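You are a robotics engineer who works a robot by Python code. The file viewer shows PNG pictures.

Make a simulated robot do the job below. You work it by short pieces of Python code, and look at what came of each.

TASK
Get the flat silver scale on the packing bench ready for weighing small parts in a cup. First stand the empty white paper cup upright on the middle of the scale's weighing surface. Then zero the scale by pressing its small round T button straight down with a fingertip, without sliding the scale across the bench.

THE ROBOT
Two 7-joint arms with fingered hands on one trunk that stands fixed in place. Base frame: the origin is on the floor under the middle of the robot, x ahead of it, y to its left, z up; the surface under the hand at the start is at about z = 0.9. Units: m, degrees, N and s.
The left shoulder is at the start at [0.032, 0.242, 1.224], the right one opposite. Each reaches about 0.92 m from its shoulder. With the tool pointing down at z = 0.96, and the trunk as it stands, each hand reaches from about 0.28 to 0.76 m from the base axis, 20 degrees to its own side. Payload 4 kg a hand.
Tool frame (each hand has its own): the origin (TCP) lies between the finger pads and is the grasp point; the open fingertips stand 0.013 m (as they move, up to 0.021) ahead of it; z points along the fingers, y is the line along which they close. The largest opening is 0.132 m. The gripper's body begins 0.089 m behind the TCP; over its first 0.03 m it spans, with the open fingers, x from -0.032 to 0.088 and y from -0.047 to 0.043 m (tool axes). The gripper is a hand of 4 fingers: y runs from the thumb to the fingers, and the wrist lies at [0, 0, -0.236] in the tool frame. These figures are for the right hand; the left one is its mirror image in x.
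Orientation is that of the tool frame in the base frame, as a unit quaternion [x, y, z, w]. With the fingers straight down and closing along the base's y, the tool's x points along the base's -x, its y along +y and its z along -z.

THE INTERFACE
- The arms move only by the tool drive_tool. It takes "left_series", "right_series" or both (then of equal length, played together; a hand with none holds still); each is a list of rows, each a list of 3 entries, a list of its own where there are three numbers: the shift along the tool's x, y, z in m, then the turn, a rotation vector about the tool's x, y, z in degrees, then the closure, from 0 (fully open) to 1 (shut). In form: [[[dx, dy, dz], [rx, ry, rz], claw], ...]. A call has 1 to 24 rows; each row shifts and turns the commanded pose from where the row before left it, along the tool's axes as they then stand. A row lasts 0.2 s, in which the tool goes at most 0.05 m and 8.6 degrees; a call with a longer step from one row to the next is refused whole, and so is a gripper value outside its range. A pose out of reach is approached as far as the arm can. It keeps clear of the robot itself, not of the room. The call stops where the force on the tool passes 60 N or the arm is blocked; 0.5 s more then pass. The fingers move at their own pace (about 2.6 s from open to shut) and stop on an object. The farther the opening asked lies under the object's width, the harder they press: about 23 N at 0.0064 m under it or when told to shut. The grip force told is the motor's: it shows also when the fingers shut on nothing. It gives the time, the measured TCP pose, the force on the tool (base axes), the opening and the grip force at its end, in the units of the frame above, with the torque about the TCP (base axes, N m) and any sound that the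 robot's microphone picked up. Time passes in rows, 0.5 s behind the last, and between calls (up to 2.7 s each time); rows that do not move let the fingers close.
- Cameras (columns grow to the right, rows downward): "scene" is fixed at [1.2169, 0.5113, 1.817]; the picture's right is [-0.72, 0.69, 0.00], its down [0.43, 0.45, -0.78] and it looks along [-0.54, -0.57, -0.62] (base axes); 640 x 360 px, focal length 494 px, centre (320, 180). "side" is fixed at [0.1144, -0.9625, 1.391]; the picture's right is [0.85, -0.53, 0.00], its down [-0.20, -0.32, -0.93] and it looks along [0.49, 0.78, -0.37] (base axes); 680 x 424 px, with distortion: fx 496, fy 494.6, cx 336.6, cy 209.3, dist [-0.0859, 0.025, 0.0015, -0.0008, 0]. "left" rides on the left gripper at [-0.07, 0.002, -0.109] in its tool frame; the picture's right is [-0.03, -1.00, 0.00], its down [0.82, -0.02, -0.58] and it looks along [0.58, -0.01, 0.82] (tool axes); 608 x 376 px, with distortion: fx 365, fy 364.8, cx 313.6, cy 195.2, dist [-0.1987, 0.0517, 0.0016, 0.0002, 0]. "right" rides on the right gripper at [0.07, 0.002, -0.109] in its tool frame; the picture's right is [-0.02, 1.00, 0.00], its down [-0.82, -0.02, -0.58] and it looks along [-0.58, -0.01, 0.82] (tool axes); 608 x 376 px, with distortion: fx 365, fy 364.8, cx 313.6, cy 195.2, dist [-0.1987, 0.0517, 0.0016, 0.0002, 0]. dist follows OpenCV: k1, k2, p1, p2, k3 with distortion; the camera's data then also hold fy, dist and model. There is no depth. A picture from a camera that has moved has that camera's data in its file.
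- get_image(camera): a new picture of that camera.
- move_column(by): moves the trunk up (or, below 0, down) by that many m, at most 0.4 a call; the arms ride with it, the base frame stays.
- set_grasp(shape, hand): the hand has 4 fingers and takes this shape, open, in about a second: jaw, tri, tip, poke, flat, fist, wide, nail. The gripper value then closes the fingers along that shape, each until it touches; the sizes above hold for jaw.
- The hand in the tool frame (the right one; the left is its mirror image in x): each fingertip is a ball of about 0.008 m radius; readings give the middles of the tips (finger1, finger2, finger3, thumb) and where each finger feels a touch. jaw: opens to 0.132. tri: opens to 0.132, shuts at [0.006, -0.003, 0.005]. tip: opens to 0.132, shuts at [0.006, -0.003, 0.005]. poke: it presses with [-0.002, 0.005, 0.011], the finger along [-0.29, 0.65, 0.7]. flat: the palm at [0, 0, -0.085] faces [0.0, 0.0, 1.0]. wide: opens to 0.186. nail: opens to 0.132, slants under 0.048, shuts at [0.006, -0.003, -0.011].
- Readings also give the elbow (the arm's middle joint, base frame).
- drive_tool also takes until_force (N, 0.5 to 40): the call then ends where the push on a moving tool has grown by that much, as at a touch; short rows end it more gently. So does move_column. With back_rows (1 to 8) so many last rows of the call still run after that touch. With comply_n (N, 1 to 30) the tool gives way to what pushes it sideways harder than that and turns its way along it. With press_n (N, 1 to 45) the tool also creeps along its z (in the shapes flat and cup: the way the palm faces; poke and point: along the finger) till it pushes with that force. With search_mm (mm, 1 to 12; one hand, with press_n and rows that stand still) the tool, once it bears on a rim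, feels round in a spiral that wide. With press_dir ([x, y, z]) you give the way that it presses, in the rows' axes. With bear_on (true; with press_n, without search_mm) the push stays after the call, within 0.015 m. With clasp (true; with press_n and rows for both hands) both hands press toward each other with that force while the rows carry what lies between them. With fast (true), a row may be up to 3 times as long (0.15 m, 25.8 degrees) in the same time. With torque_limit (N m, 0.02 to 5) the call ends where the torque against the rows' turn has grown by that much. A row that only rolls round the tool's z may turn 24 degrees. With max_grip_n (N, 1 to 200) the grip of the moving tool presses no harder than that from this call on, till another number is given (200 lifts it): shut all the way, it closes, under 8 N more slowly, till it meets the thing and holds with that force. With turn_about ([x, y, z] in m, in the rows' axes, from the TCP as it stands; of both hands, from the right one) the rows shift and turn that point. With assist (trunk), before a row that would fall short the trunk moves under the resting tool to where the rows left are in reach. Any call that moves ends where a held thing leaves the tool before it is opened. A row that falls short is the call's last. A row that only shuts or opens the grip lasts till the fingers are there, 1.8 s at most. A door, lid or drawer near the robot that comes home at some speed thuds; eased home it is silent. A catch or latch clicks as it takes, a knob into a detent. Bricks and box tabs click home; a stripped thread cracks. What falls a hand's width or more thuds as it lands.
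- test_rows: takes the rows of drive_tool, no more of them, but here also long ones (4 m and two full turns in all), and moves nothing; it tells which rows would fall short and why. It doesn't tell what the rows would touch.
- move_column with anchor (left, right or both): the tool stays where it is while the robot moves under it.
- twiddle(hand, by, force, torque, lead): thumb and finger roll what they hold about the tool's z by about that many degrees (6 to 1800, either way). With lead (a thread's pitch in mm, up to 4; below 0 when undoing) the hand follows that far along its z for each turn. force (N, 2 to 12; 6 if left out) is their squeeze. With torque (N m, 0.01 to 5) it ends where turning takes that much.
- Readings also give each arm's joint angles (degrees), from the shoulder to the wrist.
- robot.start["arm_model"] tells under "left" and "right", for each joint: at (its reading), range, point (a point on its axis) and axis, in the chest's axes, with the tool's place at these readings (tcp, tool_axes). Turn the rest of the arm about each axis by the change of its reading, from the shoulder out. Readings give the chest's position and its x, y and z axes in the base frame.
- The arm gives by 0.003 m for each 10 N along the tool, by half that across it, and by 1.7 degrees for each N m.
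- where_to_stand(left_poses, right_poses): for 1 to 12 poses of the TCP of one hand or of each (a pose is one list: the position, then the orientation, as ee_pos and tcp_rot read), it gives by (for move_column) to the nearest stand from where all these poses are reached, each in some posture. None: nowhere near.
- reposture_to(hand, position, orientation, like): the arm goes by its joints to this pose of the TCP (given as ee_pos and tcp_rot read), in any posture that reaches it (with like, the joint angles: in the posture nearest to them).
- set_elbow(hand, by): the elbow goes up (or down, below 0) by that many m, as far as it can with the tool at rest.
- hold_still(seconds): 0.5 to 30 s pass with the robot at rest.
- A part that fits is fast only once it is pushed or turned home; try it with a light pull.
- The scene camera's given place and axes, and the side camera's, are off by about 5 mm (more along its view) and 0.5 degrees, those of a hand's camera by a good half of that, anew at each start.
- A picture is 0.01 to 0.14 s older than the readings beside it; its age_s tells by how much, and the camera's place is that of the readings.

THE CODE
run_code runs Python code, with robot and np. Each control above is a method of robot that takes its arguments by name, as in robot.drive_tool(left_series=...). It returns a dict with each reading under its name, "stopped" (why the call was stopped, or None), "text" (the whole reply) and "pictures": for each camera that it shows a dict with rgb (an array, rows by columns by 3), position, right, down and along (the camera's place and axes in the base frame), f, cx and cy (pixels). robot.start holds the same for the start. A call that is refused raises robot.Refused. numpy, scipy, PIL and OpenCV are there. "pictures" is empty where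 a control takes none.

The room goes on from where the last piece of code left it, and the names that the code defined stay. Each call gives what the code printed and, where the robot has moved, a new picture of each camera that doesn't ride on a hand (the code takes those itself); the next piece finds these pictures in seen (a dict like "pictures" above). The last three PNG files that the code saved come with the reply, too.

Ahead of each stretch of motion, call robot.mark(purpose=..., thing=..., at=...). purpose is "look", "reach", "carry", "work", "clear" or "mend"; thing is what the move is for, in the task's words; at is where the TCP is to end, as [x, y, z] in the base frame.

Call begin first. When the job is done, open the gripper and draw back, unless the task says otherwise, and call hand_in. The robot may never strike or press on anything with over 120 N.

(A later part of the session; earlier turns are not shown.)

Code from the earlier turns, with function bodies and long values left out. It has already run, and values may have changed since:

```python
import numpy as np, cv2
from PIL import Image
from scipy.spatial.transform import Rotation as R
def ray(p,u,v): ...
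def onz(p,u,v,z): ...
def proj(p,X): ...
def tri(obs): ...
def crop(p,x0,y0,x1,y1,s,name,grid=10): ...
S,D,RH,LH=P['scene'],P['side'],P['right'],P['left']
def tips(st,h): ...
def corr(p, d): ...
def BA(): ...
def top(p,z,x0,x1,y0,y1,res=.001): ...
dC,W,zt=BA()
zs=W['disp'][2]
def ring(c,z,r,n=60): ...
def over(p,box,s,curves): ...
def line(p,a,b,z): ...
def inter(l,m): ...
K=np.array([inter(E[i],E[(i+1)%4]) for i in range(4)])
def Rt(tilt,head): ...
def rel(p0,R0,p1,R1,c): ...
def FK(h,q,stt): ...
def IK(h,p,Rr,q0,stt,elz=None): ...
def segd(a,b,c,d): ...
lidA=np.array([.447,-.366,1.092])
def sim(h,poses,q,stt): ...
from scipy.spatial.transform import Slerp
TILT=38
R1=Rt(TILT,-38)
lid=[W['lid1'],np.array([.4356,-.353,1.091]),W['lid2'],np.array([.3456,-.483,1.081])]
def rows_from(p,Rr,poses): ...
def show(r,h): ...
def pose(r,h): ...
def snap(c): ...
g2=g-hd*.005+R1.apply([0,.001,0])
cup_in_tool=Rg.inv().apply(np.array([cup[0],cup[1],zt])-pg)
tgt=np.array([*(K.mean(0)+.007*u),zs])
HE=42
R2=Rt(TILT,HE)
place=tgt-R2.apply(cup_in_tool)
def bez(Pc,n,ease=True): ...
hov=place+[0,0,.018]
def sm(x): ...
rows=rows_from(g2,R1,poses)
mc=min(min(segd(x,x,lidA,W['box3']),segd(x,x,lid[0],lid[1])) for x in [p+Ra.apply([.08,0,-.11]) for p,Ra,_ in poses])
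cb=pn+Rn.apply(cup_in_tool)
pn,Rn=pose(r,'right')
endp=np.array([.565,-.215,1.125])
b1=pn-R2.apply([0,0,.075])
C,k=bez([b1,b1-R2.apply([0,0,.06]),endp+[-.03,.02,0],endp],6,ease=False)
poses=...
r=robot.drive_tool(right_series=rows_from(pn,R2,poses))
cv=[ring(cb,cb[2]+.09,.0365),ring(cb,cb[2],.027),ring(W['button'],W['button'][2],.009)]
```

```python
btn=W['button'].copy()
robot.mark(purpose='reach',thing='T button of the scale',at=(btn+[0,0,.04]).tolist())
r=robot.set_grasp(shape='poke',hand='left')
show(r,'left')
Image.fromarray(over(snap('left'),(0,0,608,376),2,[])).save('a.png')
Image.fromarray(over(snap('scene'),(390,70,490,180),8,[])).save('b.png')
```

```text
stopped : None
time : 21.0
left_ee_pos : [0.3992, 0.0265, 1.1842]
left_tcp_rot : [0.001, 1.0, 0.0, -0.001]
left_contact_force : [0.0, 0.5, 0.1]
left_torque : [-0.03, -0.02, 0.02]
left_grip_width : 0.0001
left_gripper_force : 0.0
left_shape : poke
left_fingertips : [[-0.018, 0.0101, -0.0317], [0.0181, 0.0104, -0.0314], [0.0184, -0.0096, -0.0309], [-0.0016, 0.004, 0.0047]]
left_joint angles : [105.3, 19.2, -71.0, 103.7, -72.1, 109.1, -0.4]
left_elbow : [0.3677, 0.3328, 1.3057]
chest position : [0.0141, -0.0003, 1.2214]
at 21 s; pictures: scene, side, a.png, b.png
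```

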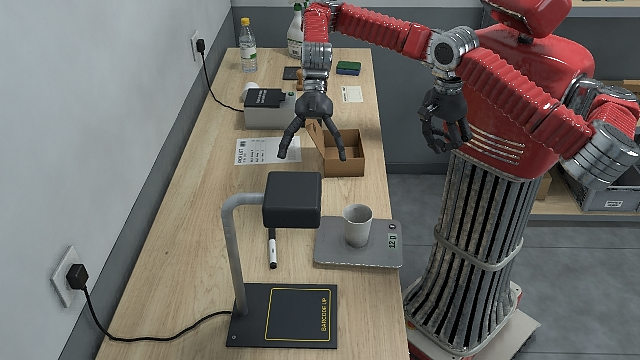

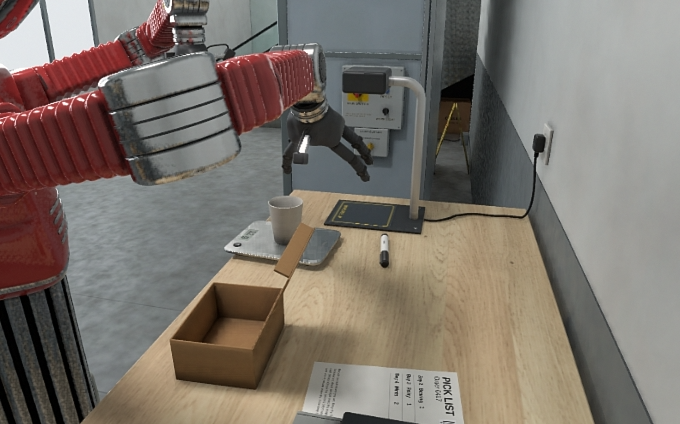

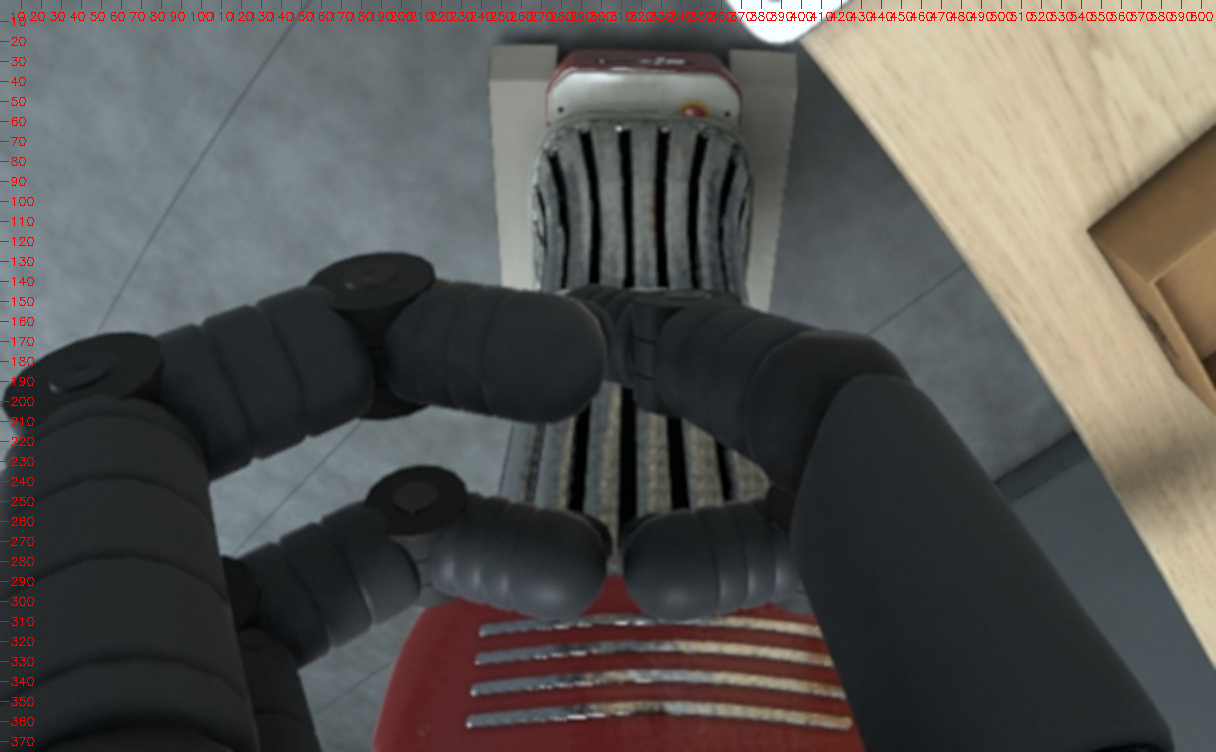

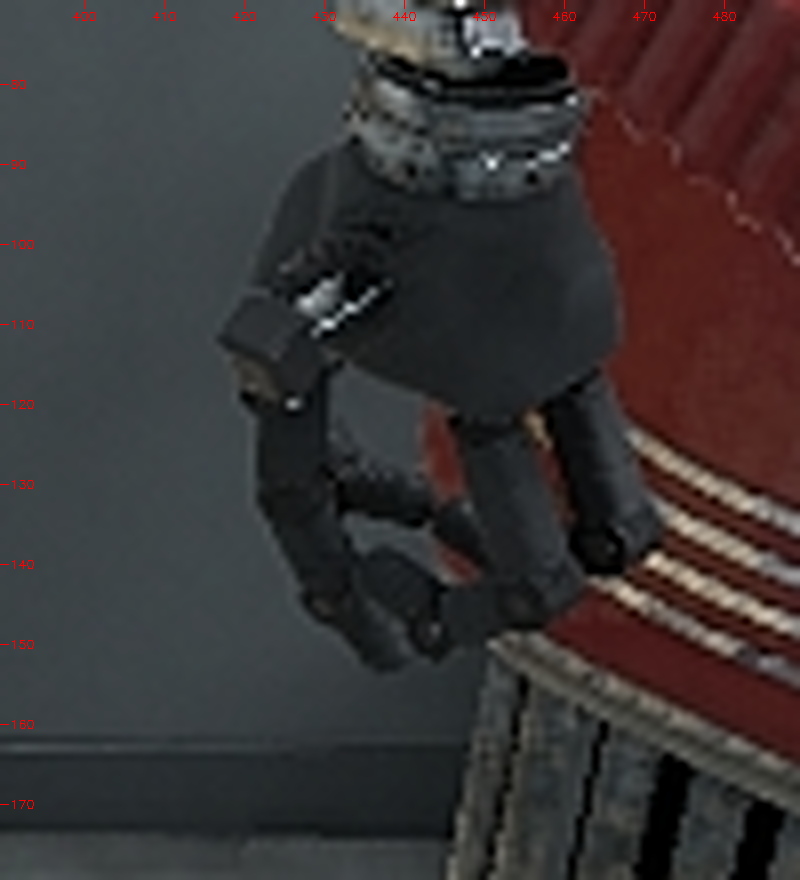

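```python
pl,Rl=pose(r,'left')
tipb=np.array(r['left_fingertips'][3])
Rd=R.from_quat([0,1,0,0]);f=Rd.apply([.29,.65,.7]);ax=np.cross(f,[0,0,-1]);ax/=np.linalg.norm(ax)
R3=R.from_rotvec(ax*np.radians(23))*Rd
print('finger dir',R3.apply([.29,.65,.7]),'tool z',R3.apply([0,0,1]))
touch=btn+[0,0,.008]-R3.apply(tipb)
hov3=touch+[0,0,.05]
print('cam at press',touch+R3.apply([-.08,0,-.105]),'other tips',touch+R3.apply(r['left_fingertips']))
C,k=bez([pl,pl+(hov3-pl)*.4,hov3+[0,0,.06],hov3],10)
sl=Slerp([0,1],R.concatenate([Rl,R3]))
poses=[(c,sl(float(min(1,kk*1.1))),0) for c,kk in zip(C,k)]
rows=rows_from(pl,Rl,poses)
t=robot.test_rows(left_series=rows+rows_from(hov3,R3,[(touch-[0,0,.004],R3,0)]));print(t['text'])
sim('left',[(p,Ra) for p,Ra,_ in poses[1::2]]+[(touch,R3)],r['left_joint angles'],r)
assert 'every row is in reach' in t['text']
r=robot.drive_tool(left_series=rows)
show(r,'left')
cv=[ring(btn,btn[2],.009),ring(btn,btn[2],.0005)]
Lh=snap('left')
Image.fromarray(over(Lh,(0,0,608,376),2,cv)).save('a.png')
Image.fromarray(np.hstack([over(snap('scene'),(335,175,445,275),7,cv),over(snap('side'),(195,145,335,285),5,cv)])).save('b.png')
print(tips(r,'left')[3],btn)
```

```text
finger dir [-0.1555  0.3485 -0.9225] tool z [ 0.1592 -0.3568 -0.9205]
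cam at press [ 0.499  -0.0054  1.0426] other tips [[ 0.4498 -0.024   0.9616]
 [ 0.4142 -0.0249  0.9555]
 [ 0.4134 -0.0437  0.9621]
 [ 0.4392 -0.0431  0.9277]]
every row is in reach
left fingertips at the last pose, as now bent (base frame): [[0.448, -0.025, 0.958], [0.413, -0.026, 0.952], [0.412, -0.044, 0.959], [0.438, -0.044, 0.924]]
[0.403 0.018 1.163] [103.  20. -72. 106. -75. 105.  -1.] e0.0 elb [0.368 0.336 1.29 ] wr [0.399 0.029 1.399] lid 0.502
[ 0.415 -0.003  1.114] [ 97.  22. -74. 110. -84.  97.  -0.] e0.0 elb [0.371 0.344 1.255] wr [0.4   0.031 1.347] lid 0.474
[ 0.428 -0.028  1.058] [ 90.  23. -76. 113. -94.  88.  -0.] e0.0 elb [0.371 0.351 1.213] wr [0.401 0.033 1.285] lid 0.445
[ 0.436 -0.043  1.006] [  83.   25.  -79.  115. -104.   79.   -1.] e0.0 elb [0.364 0.361 1.172] wr [0.399 0.04  1.225] lid 0.430
[ 0.437 -0.045  0.983] [  81.   25.  -81.  115. -107.   77.   -1.] e0.0 elb [0.361 0.362 1.159] wr [0.399 0.039 1.201] lid 0.422
[ 0.437 -0.045  0.933] [  77.   25.  -84.  114. -113.   73.   -2.] e0.0 elb [0.354 0.363 1.132] wr [0.399 0.039 1.151] lid 0.412
stopped : None
time : 24.1
left_ee_pos : [0.4356, -0.045, 0.9849]
left_tcp_rot : [0.0, 0.98, -0.18, 0.08]
left_contact_force : [-0.2, 0.5, -0.7]
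left_torque : [0.01, 0.02, -0.03]
left_grip_width : 0.0001
left_gripper_force : 0.1
left_shape : poke
left_fingertips : [[-0.0181, 0.011, -0.033], [0.0179, 0.0104, -0.0326], [0.0177, -0.0109, -0.0331], [0.0003, -0.0006, 0.0052]]
left_joint angles : [86.6, 25.0, -86.2, 114.9, -104.0, 72.7, 0.8]
left_elbow : [0.361, 0.3623, 1.1881]
left joints allow a turn about the tool's z of : [170.0, -190.0]
chest position : [0.0141, -0.0003, 1.2208]
[ 0.4361 -0.0474  0.9803] [ 0.4392 -0.0431  0.9197]
at 24 s; pictures: scene, side, a.png, b.png
```

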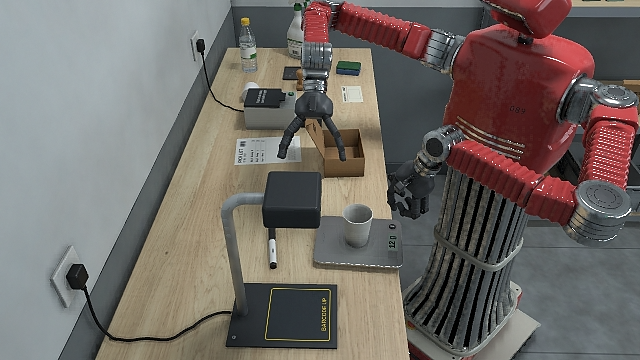

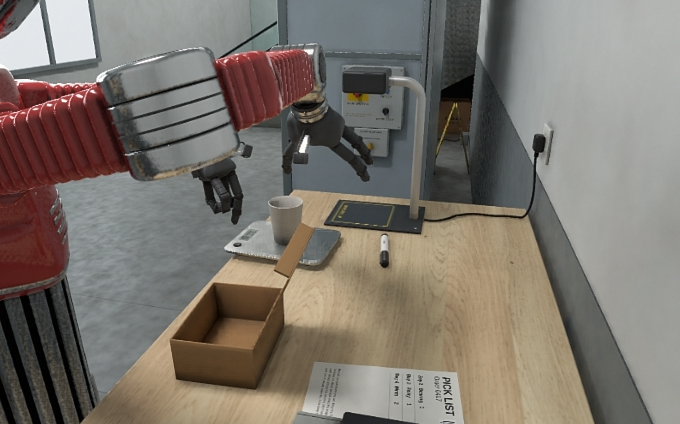

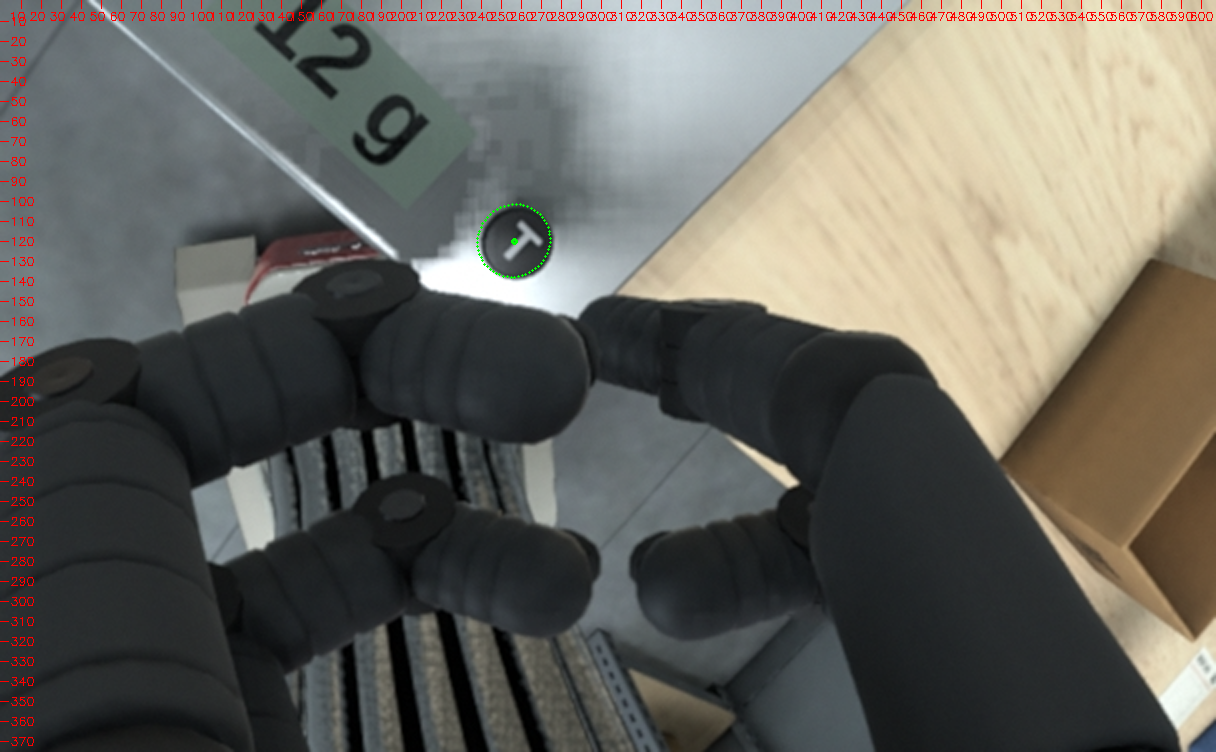

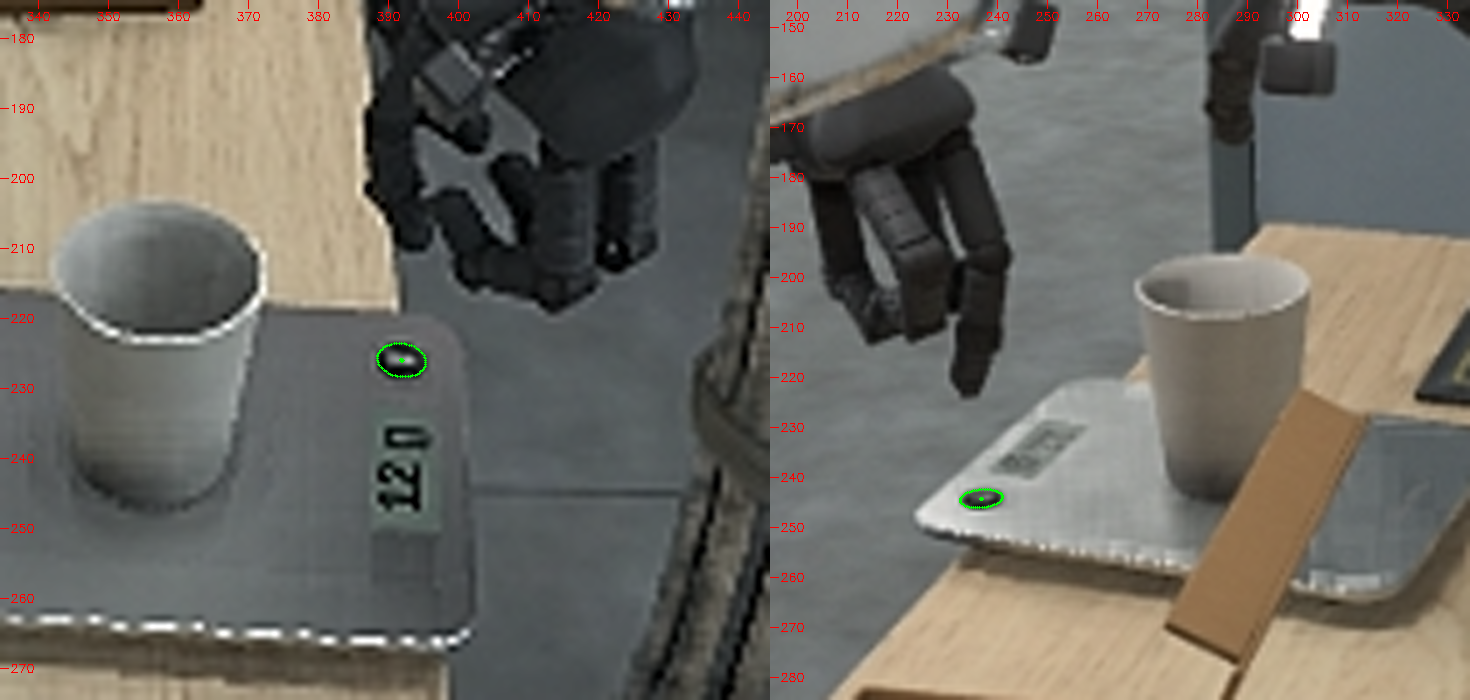

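```python
b2=onz(Lh,258.2,120.6,btn[2]);print(b2)
btn2=(btn+b2)/2
d=btn2+[0,0,.008+.008]-tips(r,'left')[3]
near=hov3+d
robot.mark(purpose='reach',thing='T button of the scale',at=near.tolist())
poses=[(hov3+d*np.array([a,a,b]),R3,0) for a,b in [(.4,.25),(.8,.6),(1,.87),(1,1)]]
r=robot.drive_tool(left_series=rows_from(hov3,R3,poses))
show(r,'left');print(tips(r,'left')[3]-btn2)
Image.fromarray(over(snap('left'),(0,0,608,376),2,cv)).save('a.png')
Image.fromarray(np.hstack([over(snap('scene'),(335,175,445,275),7,cv),over(snap('side'),(195,145,335,285),5,cv)])).save('b.png')
```

```text
[ 0.4389 -0.0439  0.9197]
stopped : None
time : 25.4
left_ee_pos : [0.4374, -0.0404, 0.9408]
left_tcp_rot : [0.0, 0.98, -0.18, 0.079]
left_contact_force : [0.3, -0.4, -0.3]
left_torque : [0.0, -0.02, -0.01]
left_grip_width : 0.0001
left_gripper_force : 0.1
left_shape : poke
left_fingertips : [[-0.0181, 0.011, -0.033], [0.0179, 0.0104, -0.0326], [0.0177, -0.0109, -0.0331], [0.0003, -0.0006, 0.0052]]
left_joint angles : [82.4, 25.7, -89.0, 114.1, -109.0, 69.6, -0.2]
left_elbow : [0.3582, 0.3685, 1.1591]
left joints allow a turn about the tool's z of : [180.0, -200.0]
chest position : [0.0142, -0.0003, 1.2208]
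[-0.0012  0.0007  0.0165]
at 25 s; pictures: scene, side, a.png, b.png
```

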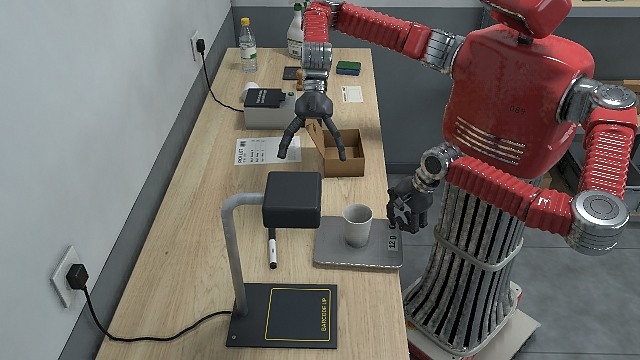

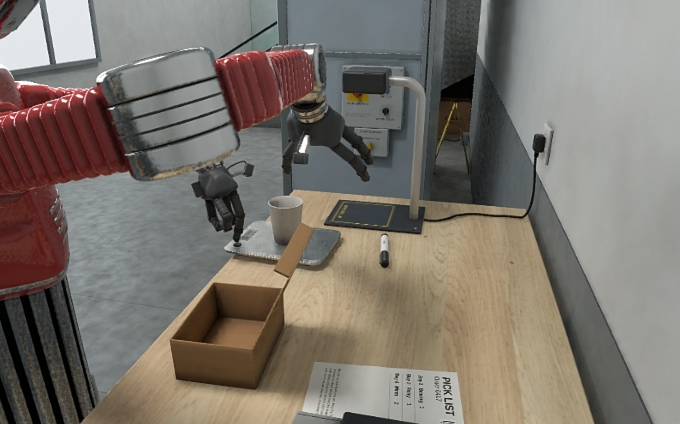

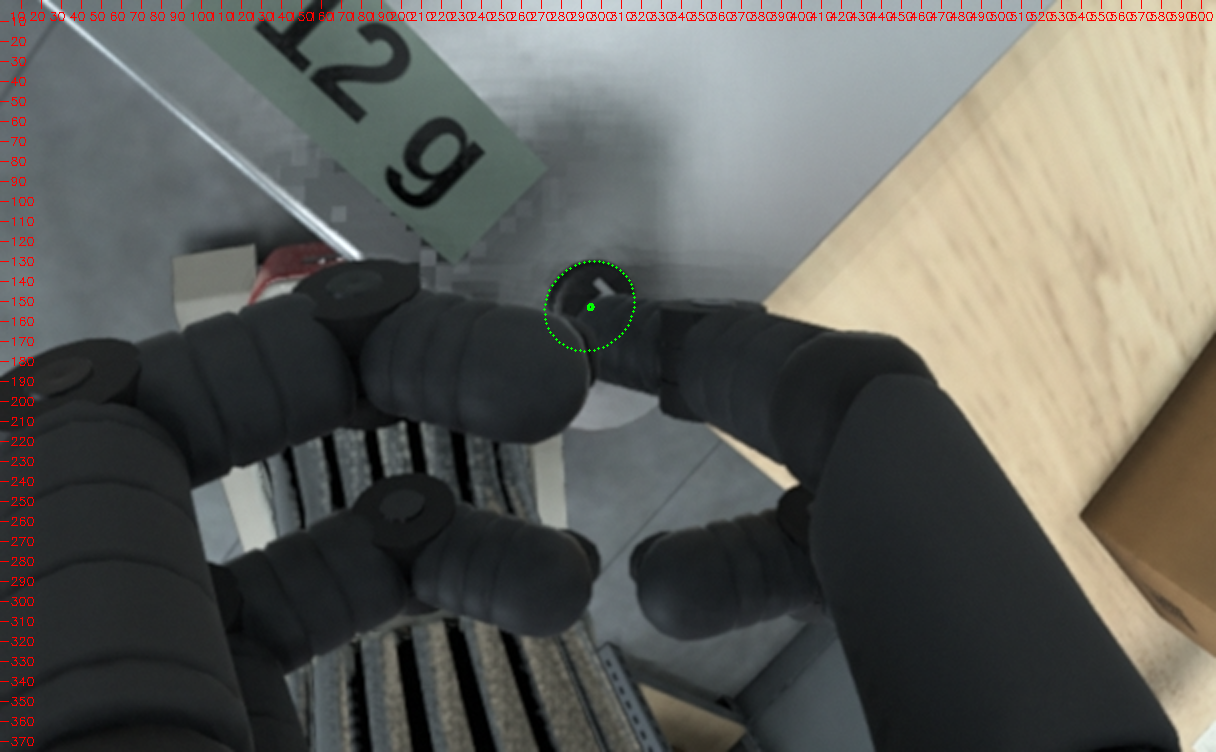

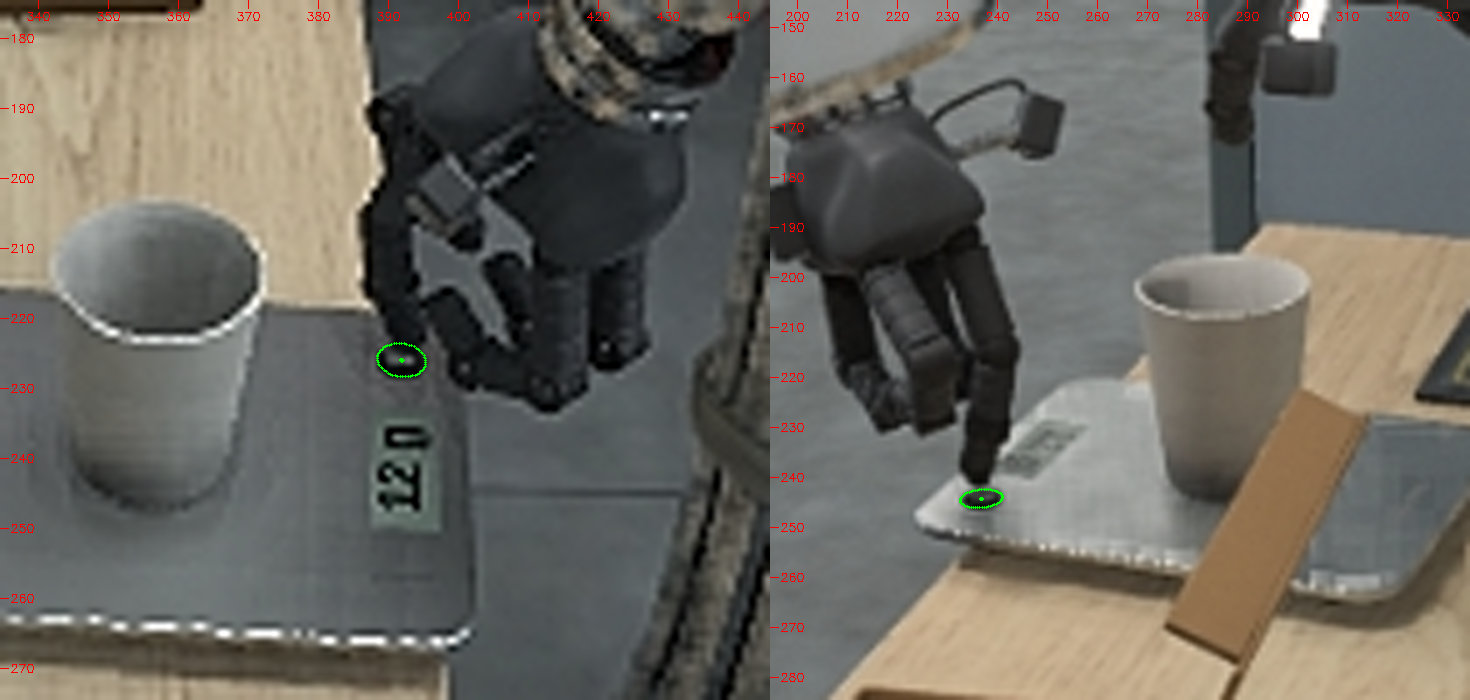

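```python
c0=near+[.001,-.001,0]
ds=[.003,.0055,.007]+list(np.arange(.008,.0161,.001))
poses=[(c0-[0,0,x],R3,0) for x in ds]
last=poses[-1][0]
poses+=[(last+[0,0,x],R3,0) for x in (.005,.013,.022)]
robot.mark(purpose='work',thing='T button of the scale',at=(c0-[0,0,.011]).tolist())
r=robot.drive_tool(left_series=rows_from(near,R3,poses),until_force=4,back_rows=3)
print(r['text']);print(tips(r,'left')[3]-btn2)
Image.fromarray(over(snap('left'),(0,0,608,376),2,cv)).save('a.png')
Image.fromarray(np.hstack([over(snap('scene'),(305,175,445,275),7,cv),over(snap('side'),(195,145,355,285),5,cv)])).save('b.png')
```

```text
time: 28.1
left_ee_pos: [0.4388, -0.0432, 0.9547]
left_tcp_rot: [0.0, 0.98, -0.18, 0.08]
left_contact_force: [0.6, 0.5, 0.3]
left_torque: [0.01, -0.02, -0.02]
left_grip_width: 0.0001
left_gripper_force: 0.0
left_shape: poke
left_fingertips: [[-0.0181, 0.011, -0.033], [0.0179, 0.0104, -0.0326], [0.0177, -0.0109, -0.0331], [-0.0006, 0.0009, 0.0051]]
left_joint angles: [83.5, 25.4, -87.8, 114.1, -107.4, 70.8, -0.2]
left_elbow: [0.3614, 0.3678, 1.1705]
right_ee_pos: [0.5643, -0.2137, 1.1243]
right_tcp_rot: [-0.339, 0.882, 0.119, 0.303]
right_contact_force: [0.1, -1.0, 0.1]
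right_torque: [0.04, 0.01, -0.05]
right_grip_width: 0.1317
right_gripper_force: 0.1
right_shape: jaw
right_fingertips: [[0.0183, 0.0743, 0.0051], [-0.0178, 0.0744, 0.0051], [-0.0179, -0.0746, 0.0044], [0.0179, -0.0743, 0.0052]]
right_joint angles: [121.3, 60.0, -110.7, 110.8, -80.1, 51.3, 97.6]
right_elbow: [0.2152, -0.534, 1.3095]
left joints allow a turn about the tool's z of: [170.0, -200.0]
a touch in row 6; it went on from row 13
trunk travel left (down, up): [-0.448, 0.308]
chest position: [0.0141, -0.0003, 1.2208]
chest axes: [[0.9988, 0.0, -0.0493], [0.0, 1.0, 0.0], [0.0493, 0.0, 0.9988]]
heard: click
[ 0.0012 -0.0006  0.0301]
at 28 s; pictures: scene, side, a.png, b.png
```

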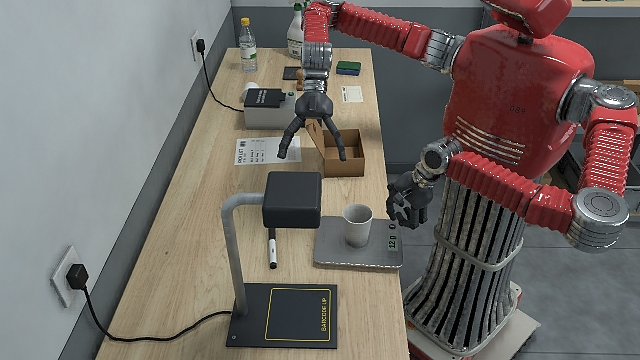

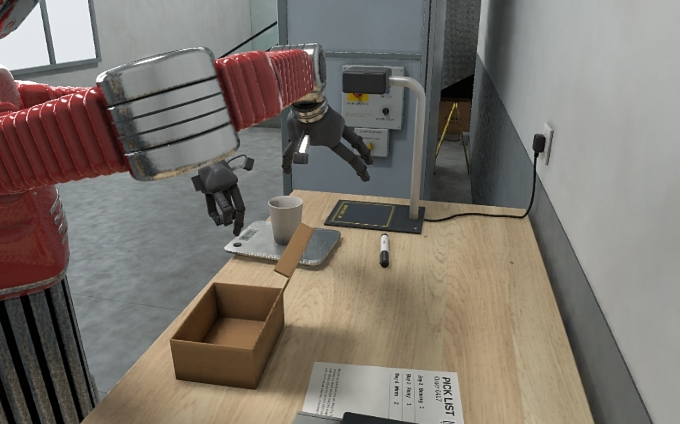

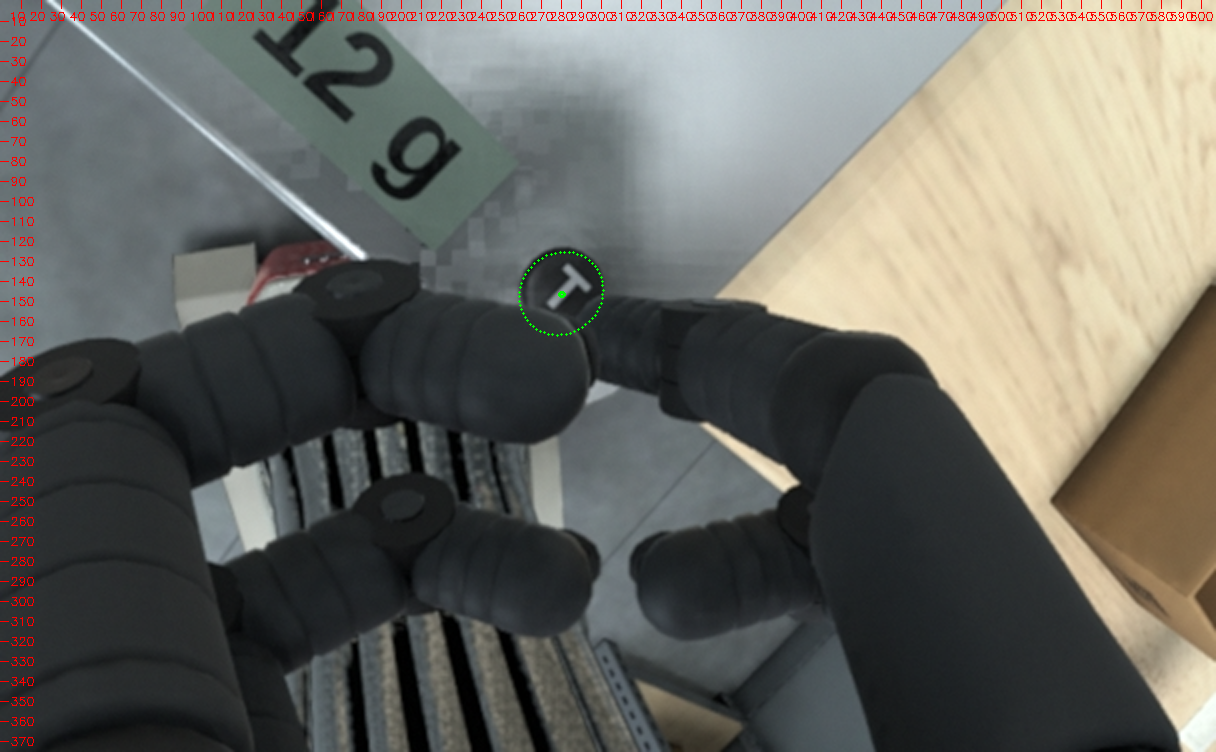

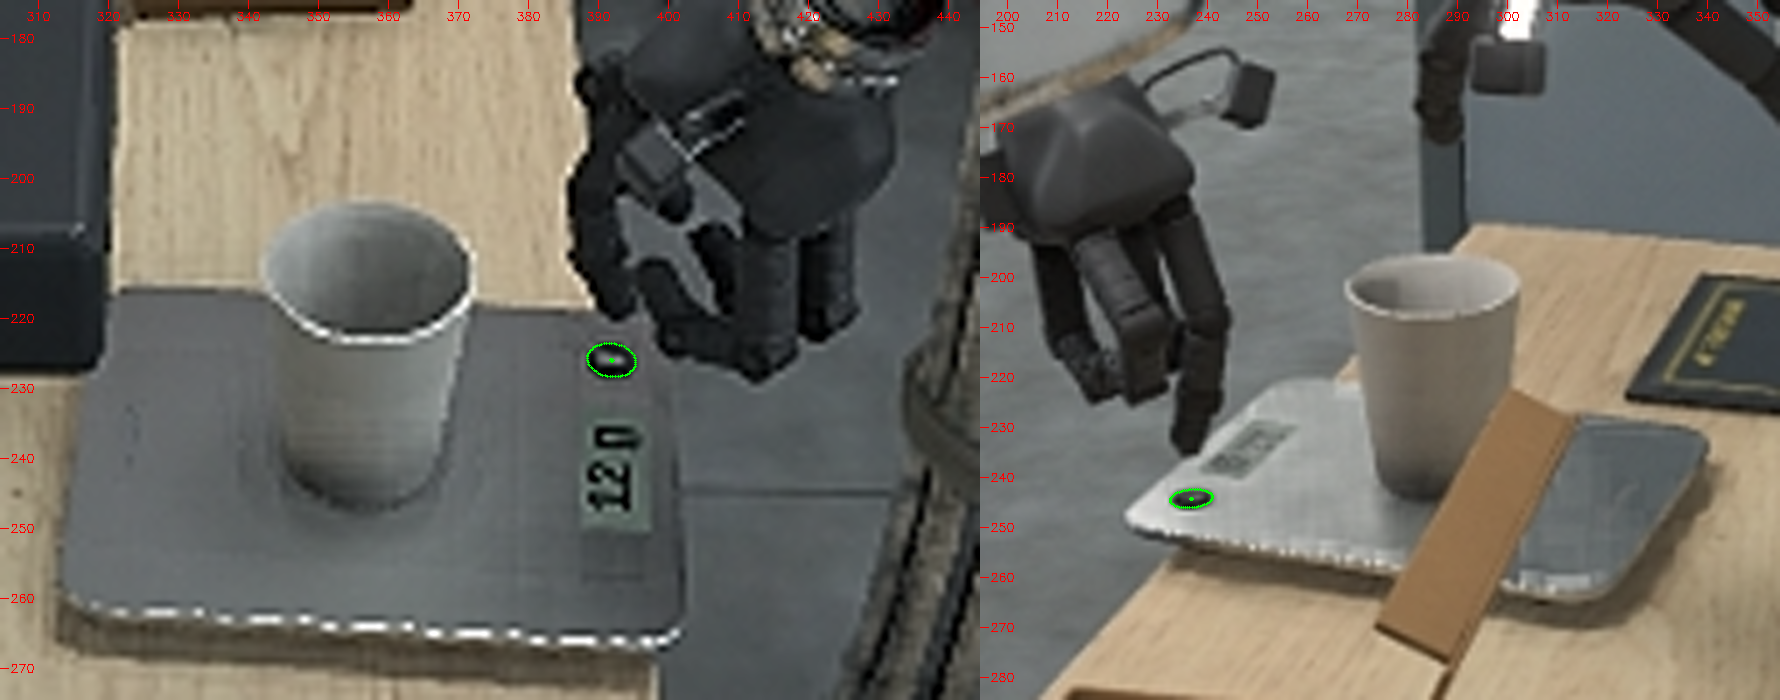

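```python
r=robot.hold_still(seconds=1.5)
print([l for l in r['text'].split('\n') if 'heard' in l or 'time' in l])
Image.fromarray(over(snap('left'),(0,0,608,376),2,[])).save('a.png')
```

```text
['time: 29.6']
at 30 s; pictures: scene, side, a.png
```

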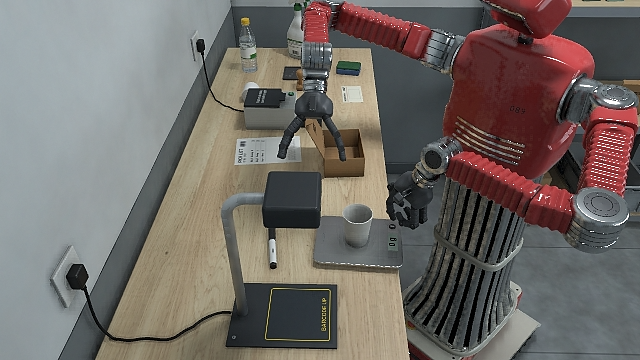

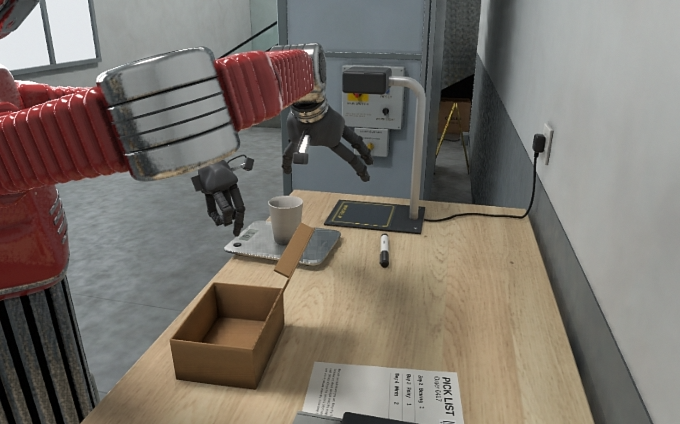

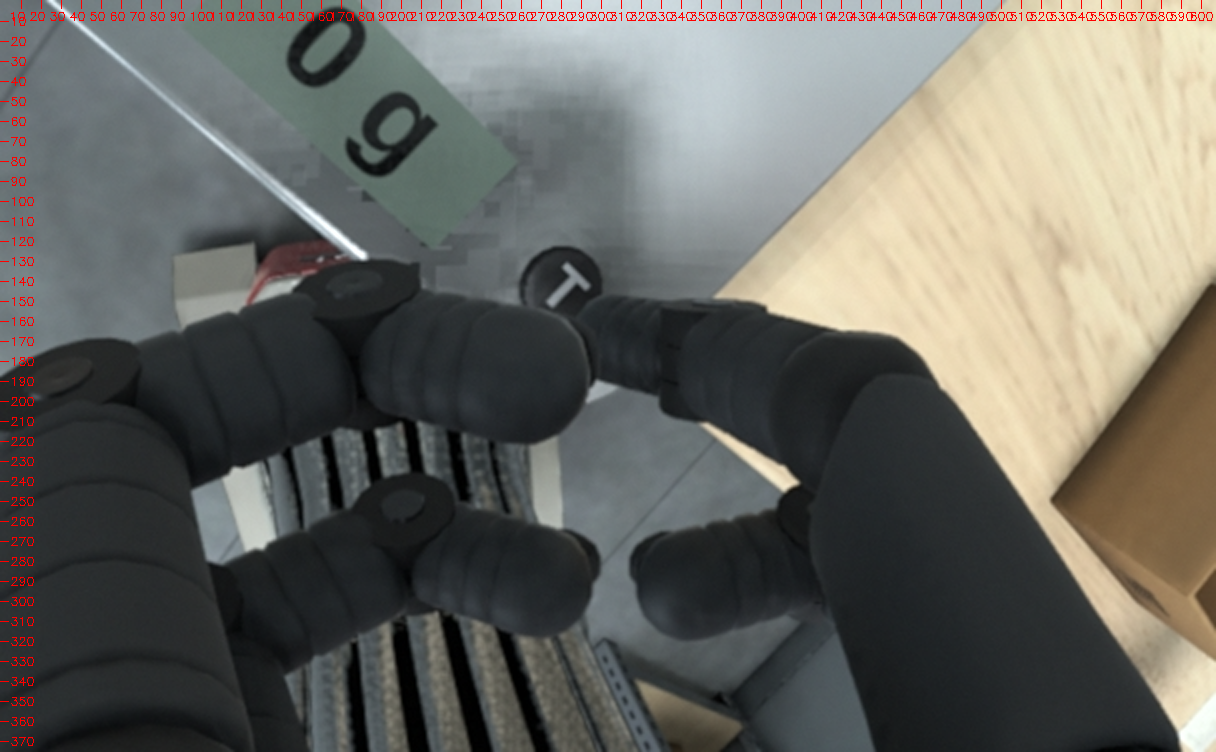

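```python
pl,Rl=pose(r,'left')
endl=np.array([.40,.04,1.12])
C,k=bez([pl,pl+[0,0,.07],endl+[.01,-.03,-.04],endl],8)
robot.mark(purpose='clear',thing='T button of the scale',at=endl.tolist())
r=robot.drive_tool(left_series=rows_from(pl,R3,[(c,R3,0) for c in C]))
print(r['stopped'])
r=robot.set_grasp(shape='jaw',hand='left')
show(r,'left')
cv=[ring(tgt,zs+.09,.0365),ring(tgt,zs,.027),ring(btn,btn[2],.009),np.vstack([np.c_[np.linspace(K[i],K[i-1],25),np.full(25,zs)] for i in range(4)])]
Sn,Dn=snap('scene'),snap('side')
Image.fromarray(np.hstack([over(Sn,(305,175,415,275),7,cv),over(Dn,(215,145,355,285),5,cv)])).save('a.png')
Image.fromarray(np.vstack([np.hstack([S['rgb'],Sn['rgb']]),np.hstack([D['rgb'][:,:640],Dn['rgb'][:,:640]])])).save('b.png')
```

```text
None
stopped : None
time : 32.4
left_ee_pos : [0.4002, 0.0415, 1.1185]
left_tcp_rot : [0.0, 0.98, -0.181, 0.08]
left_contact_force : [0.7, 0.4, 0.8]
left_torque : [0.01, -0.02, 0.01]
left_grip_width : 0.1303
left_gripper_force : 0.1
left_shape : jaw
left_fingertips : [[-0.0182, 0.0721, 0.0051], [0.0177, 0.0717, 0.0064], [0.0174, -0.0718, 0.0061], [-0.018, -0.0713, 0.0068]]
left_joint angles : [97.6, 38.5, -73.2, 125.2, -84.1, 82.7, -1.4]
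left_elbow : [0.3267, 0.4415, 1.253]
chest position : [0.0138, 0.0003, 1.2181]
at 32 s; pictures: scene, side, a.png, b.png
```

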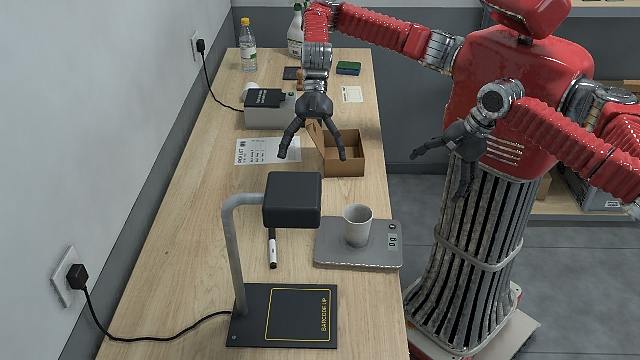

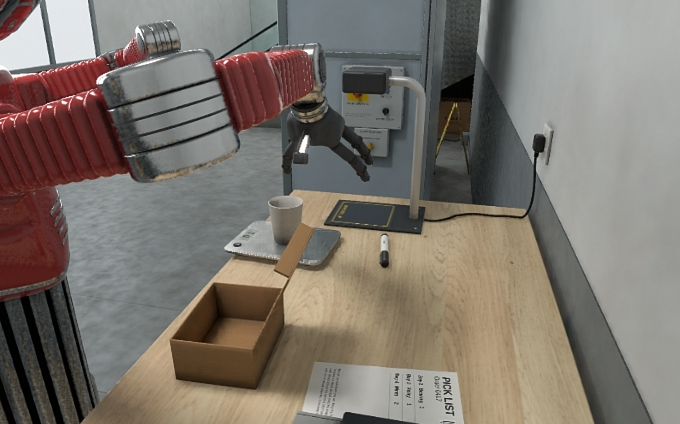

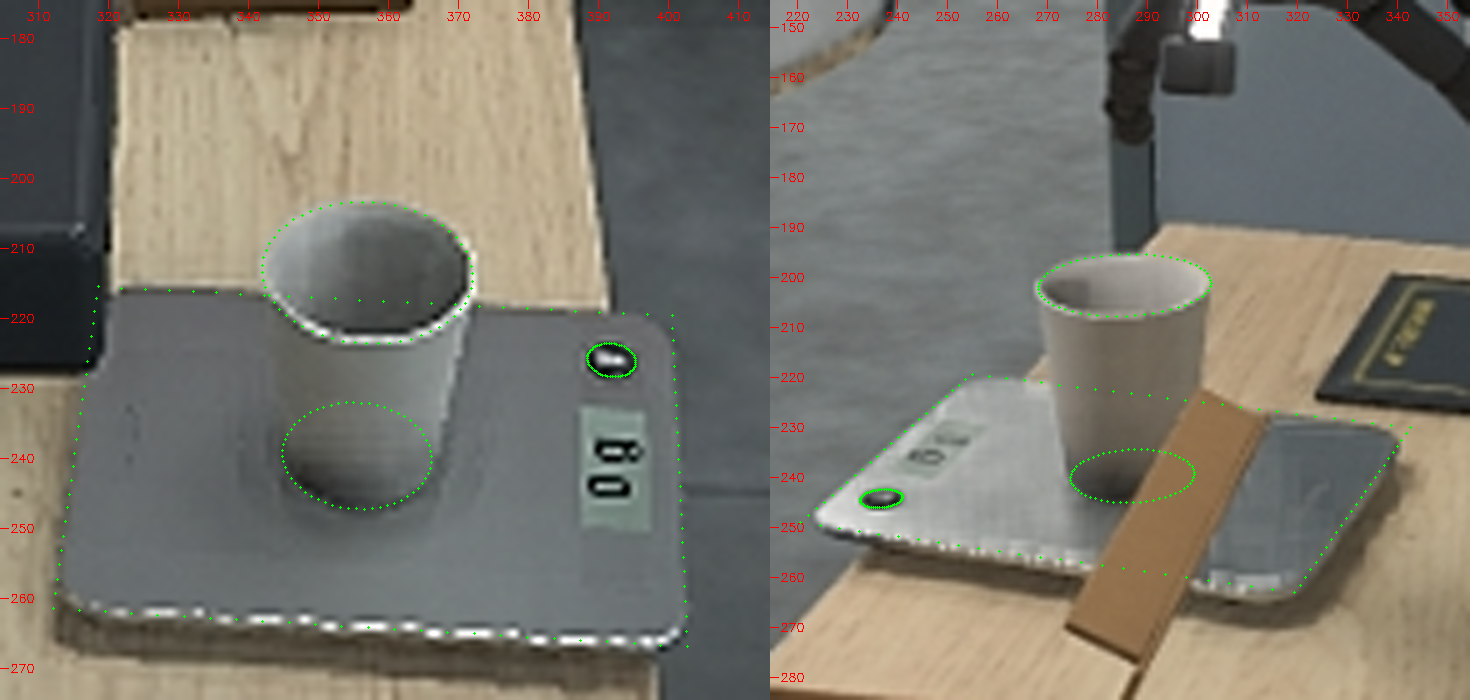

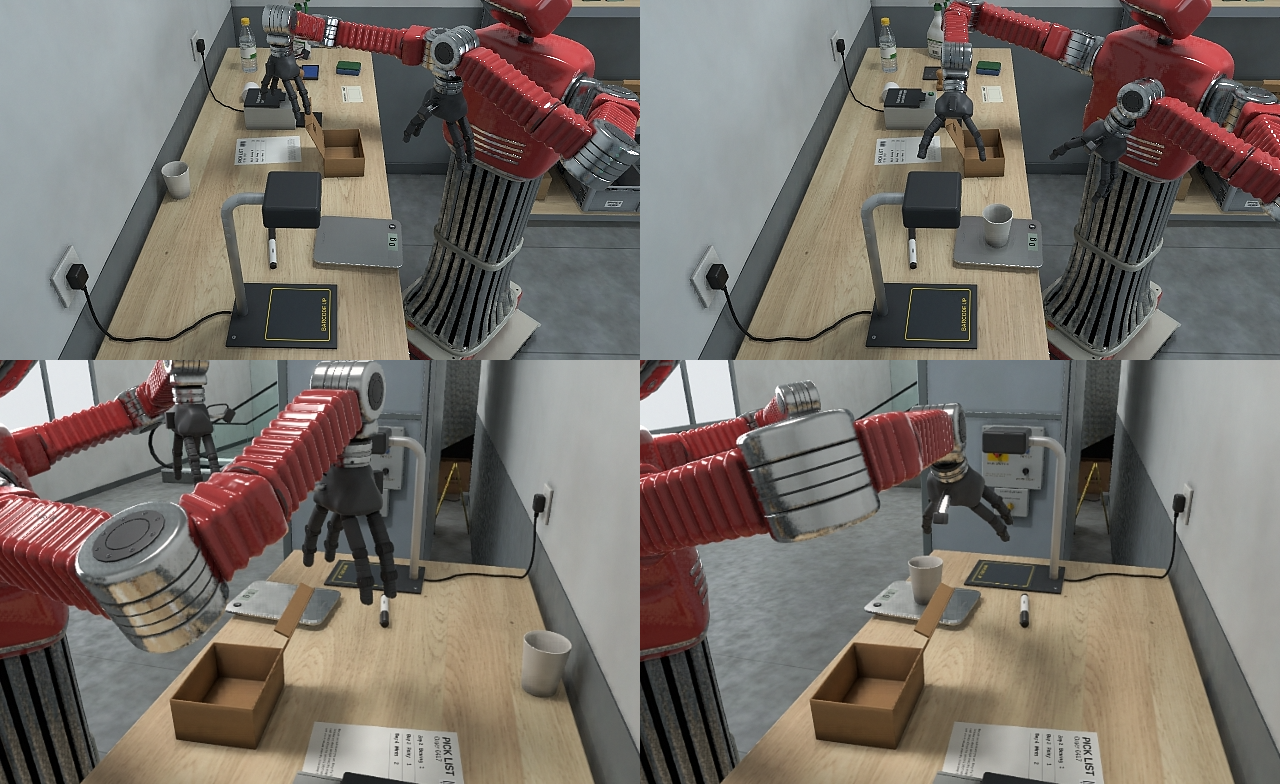

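Request:
hand_in()

```text
Handed in.
```

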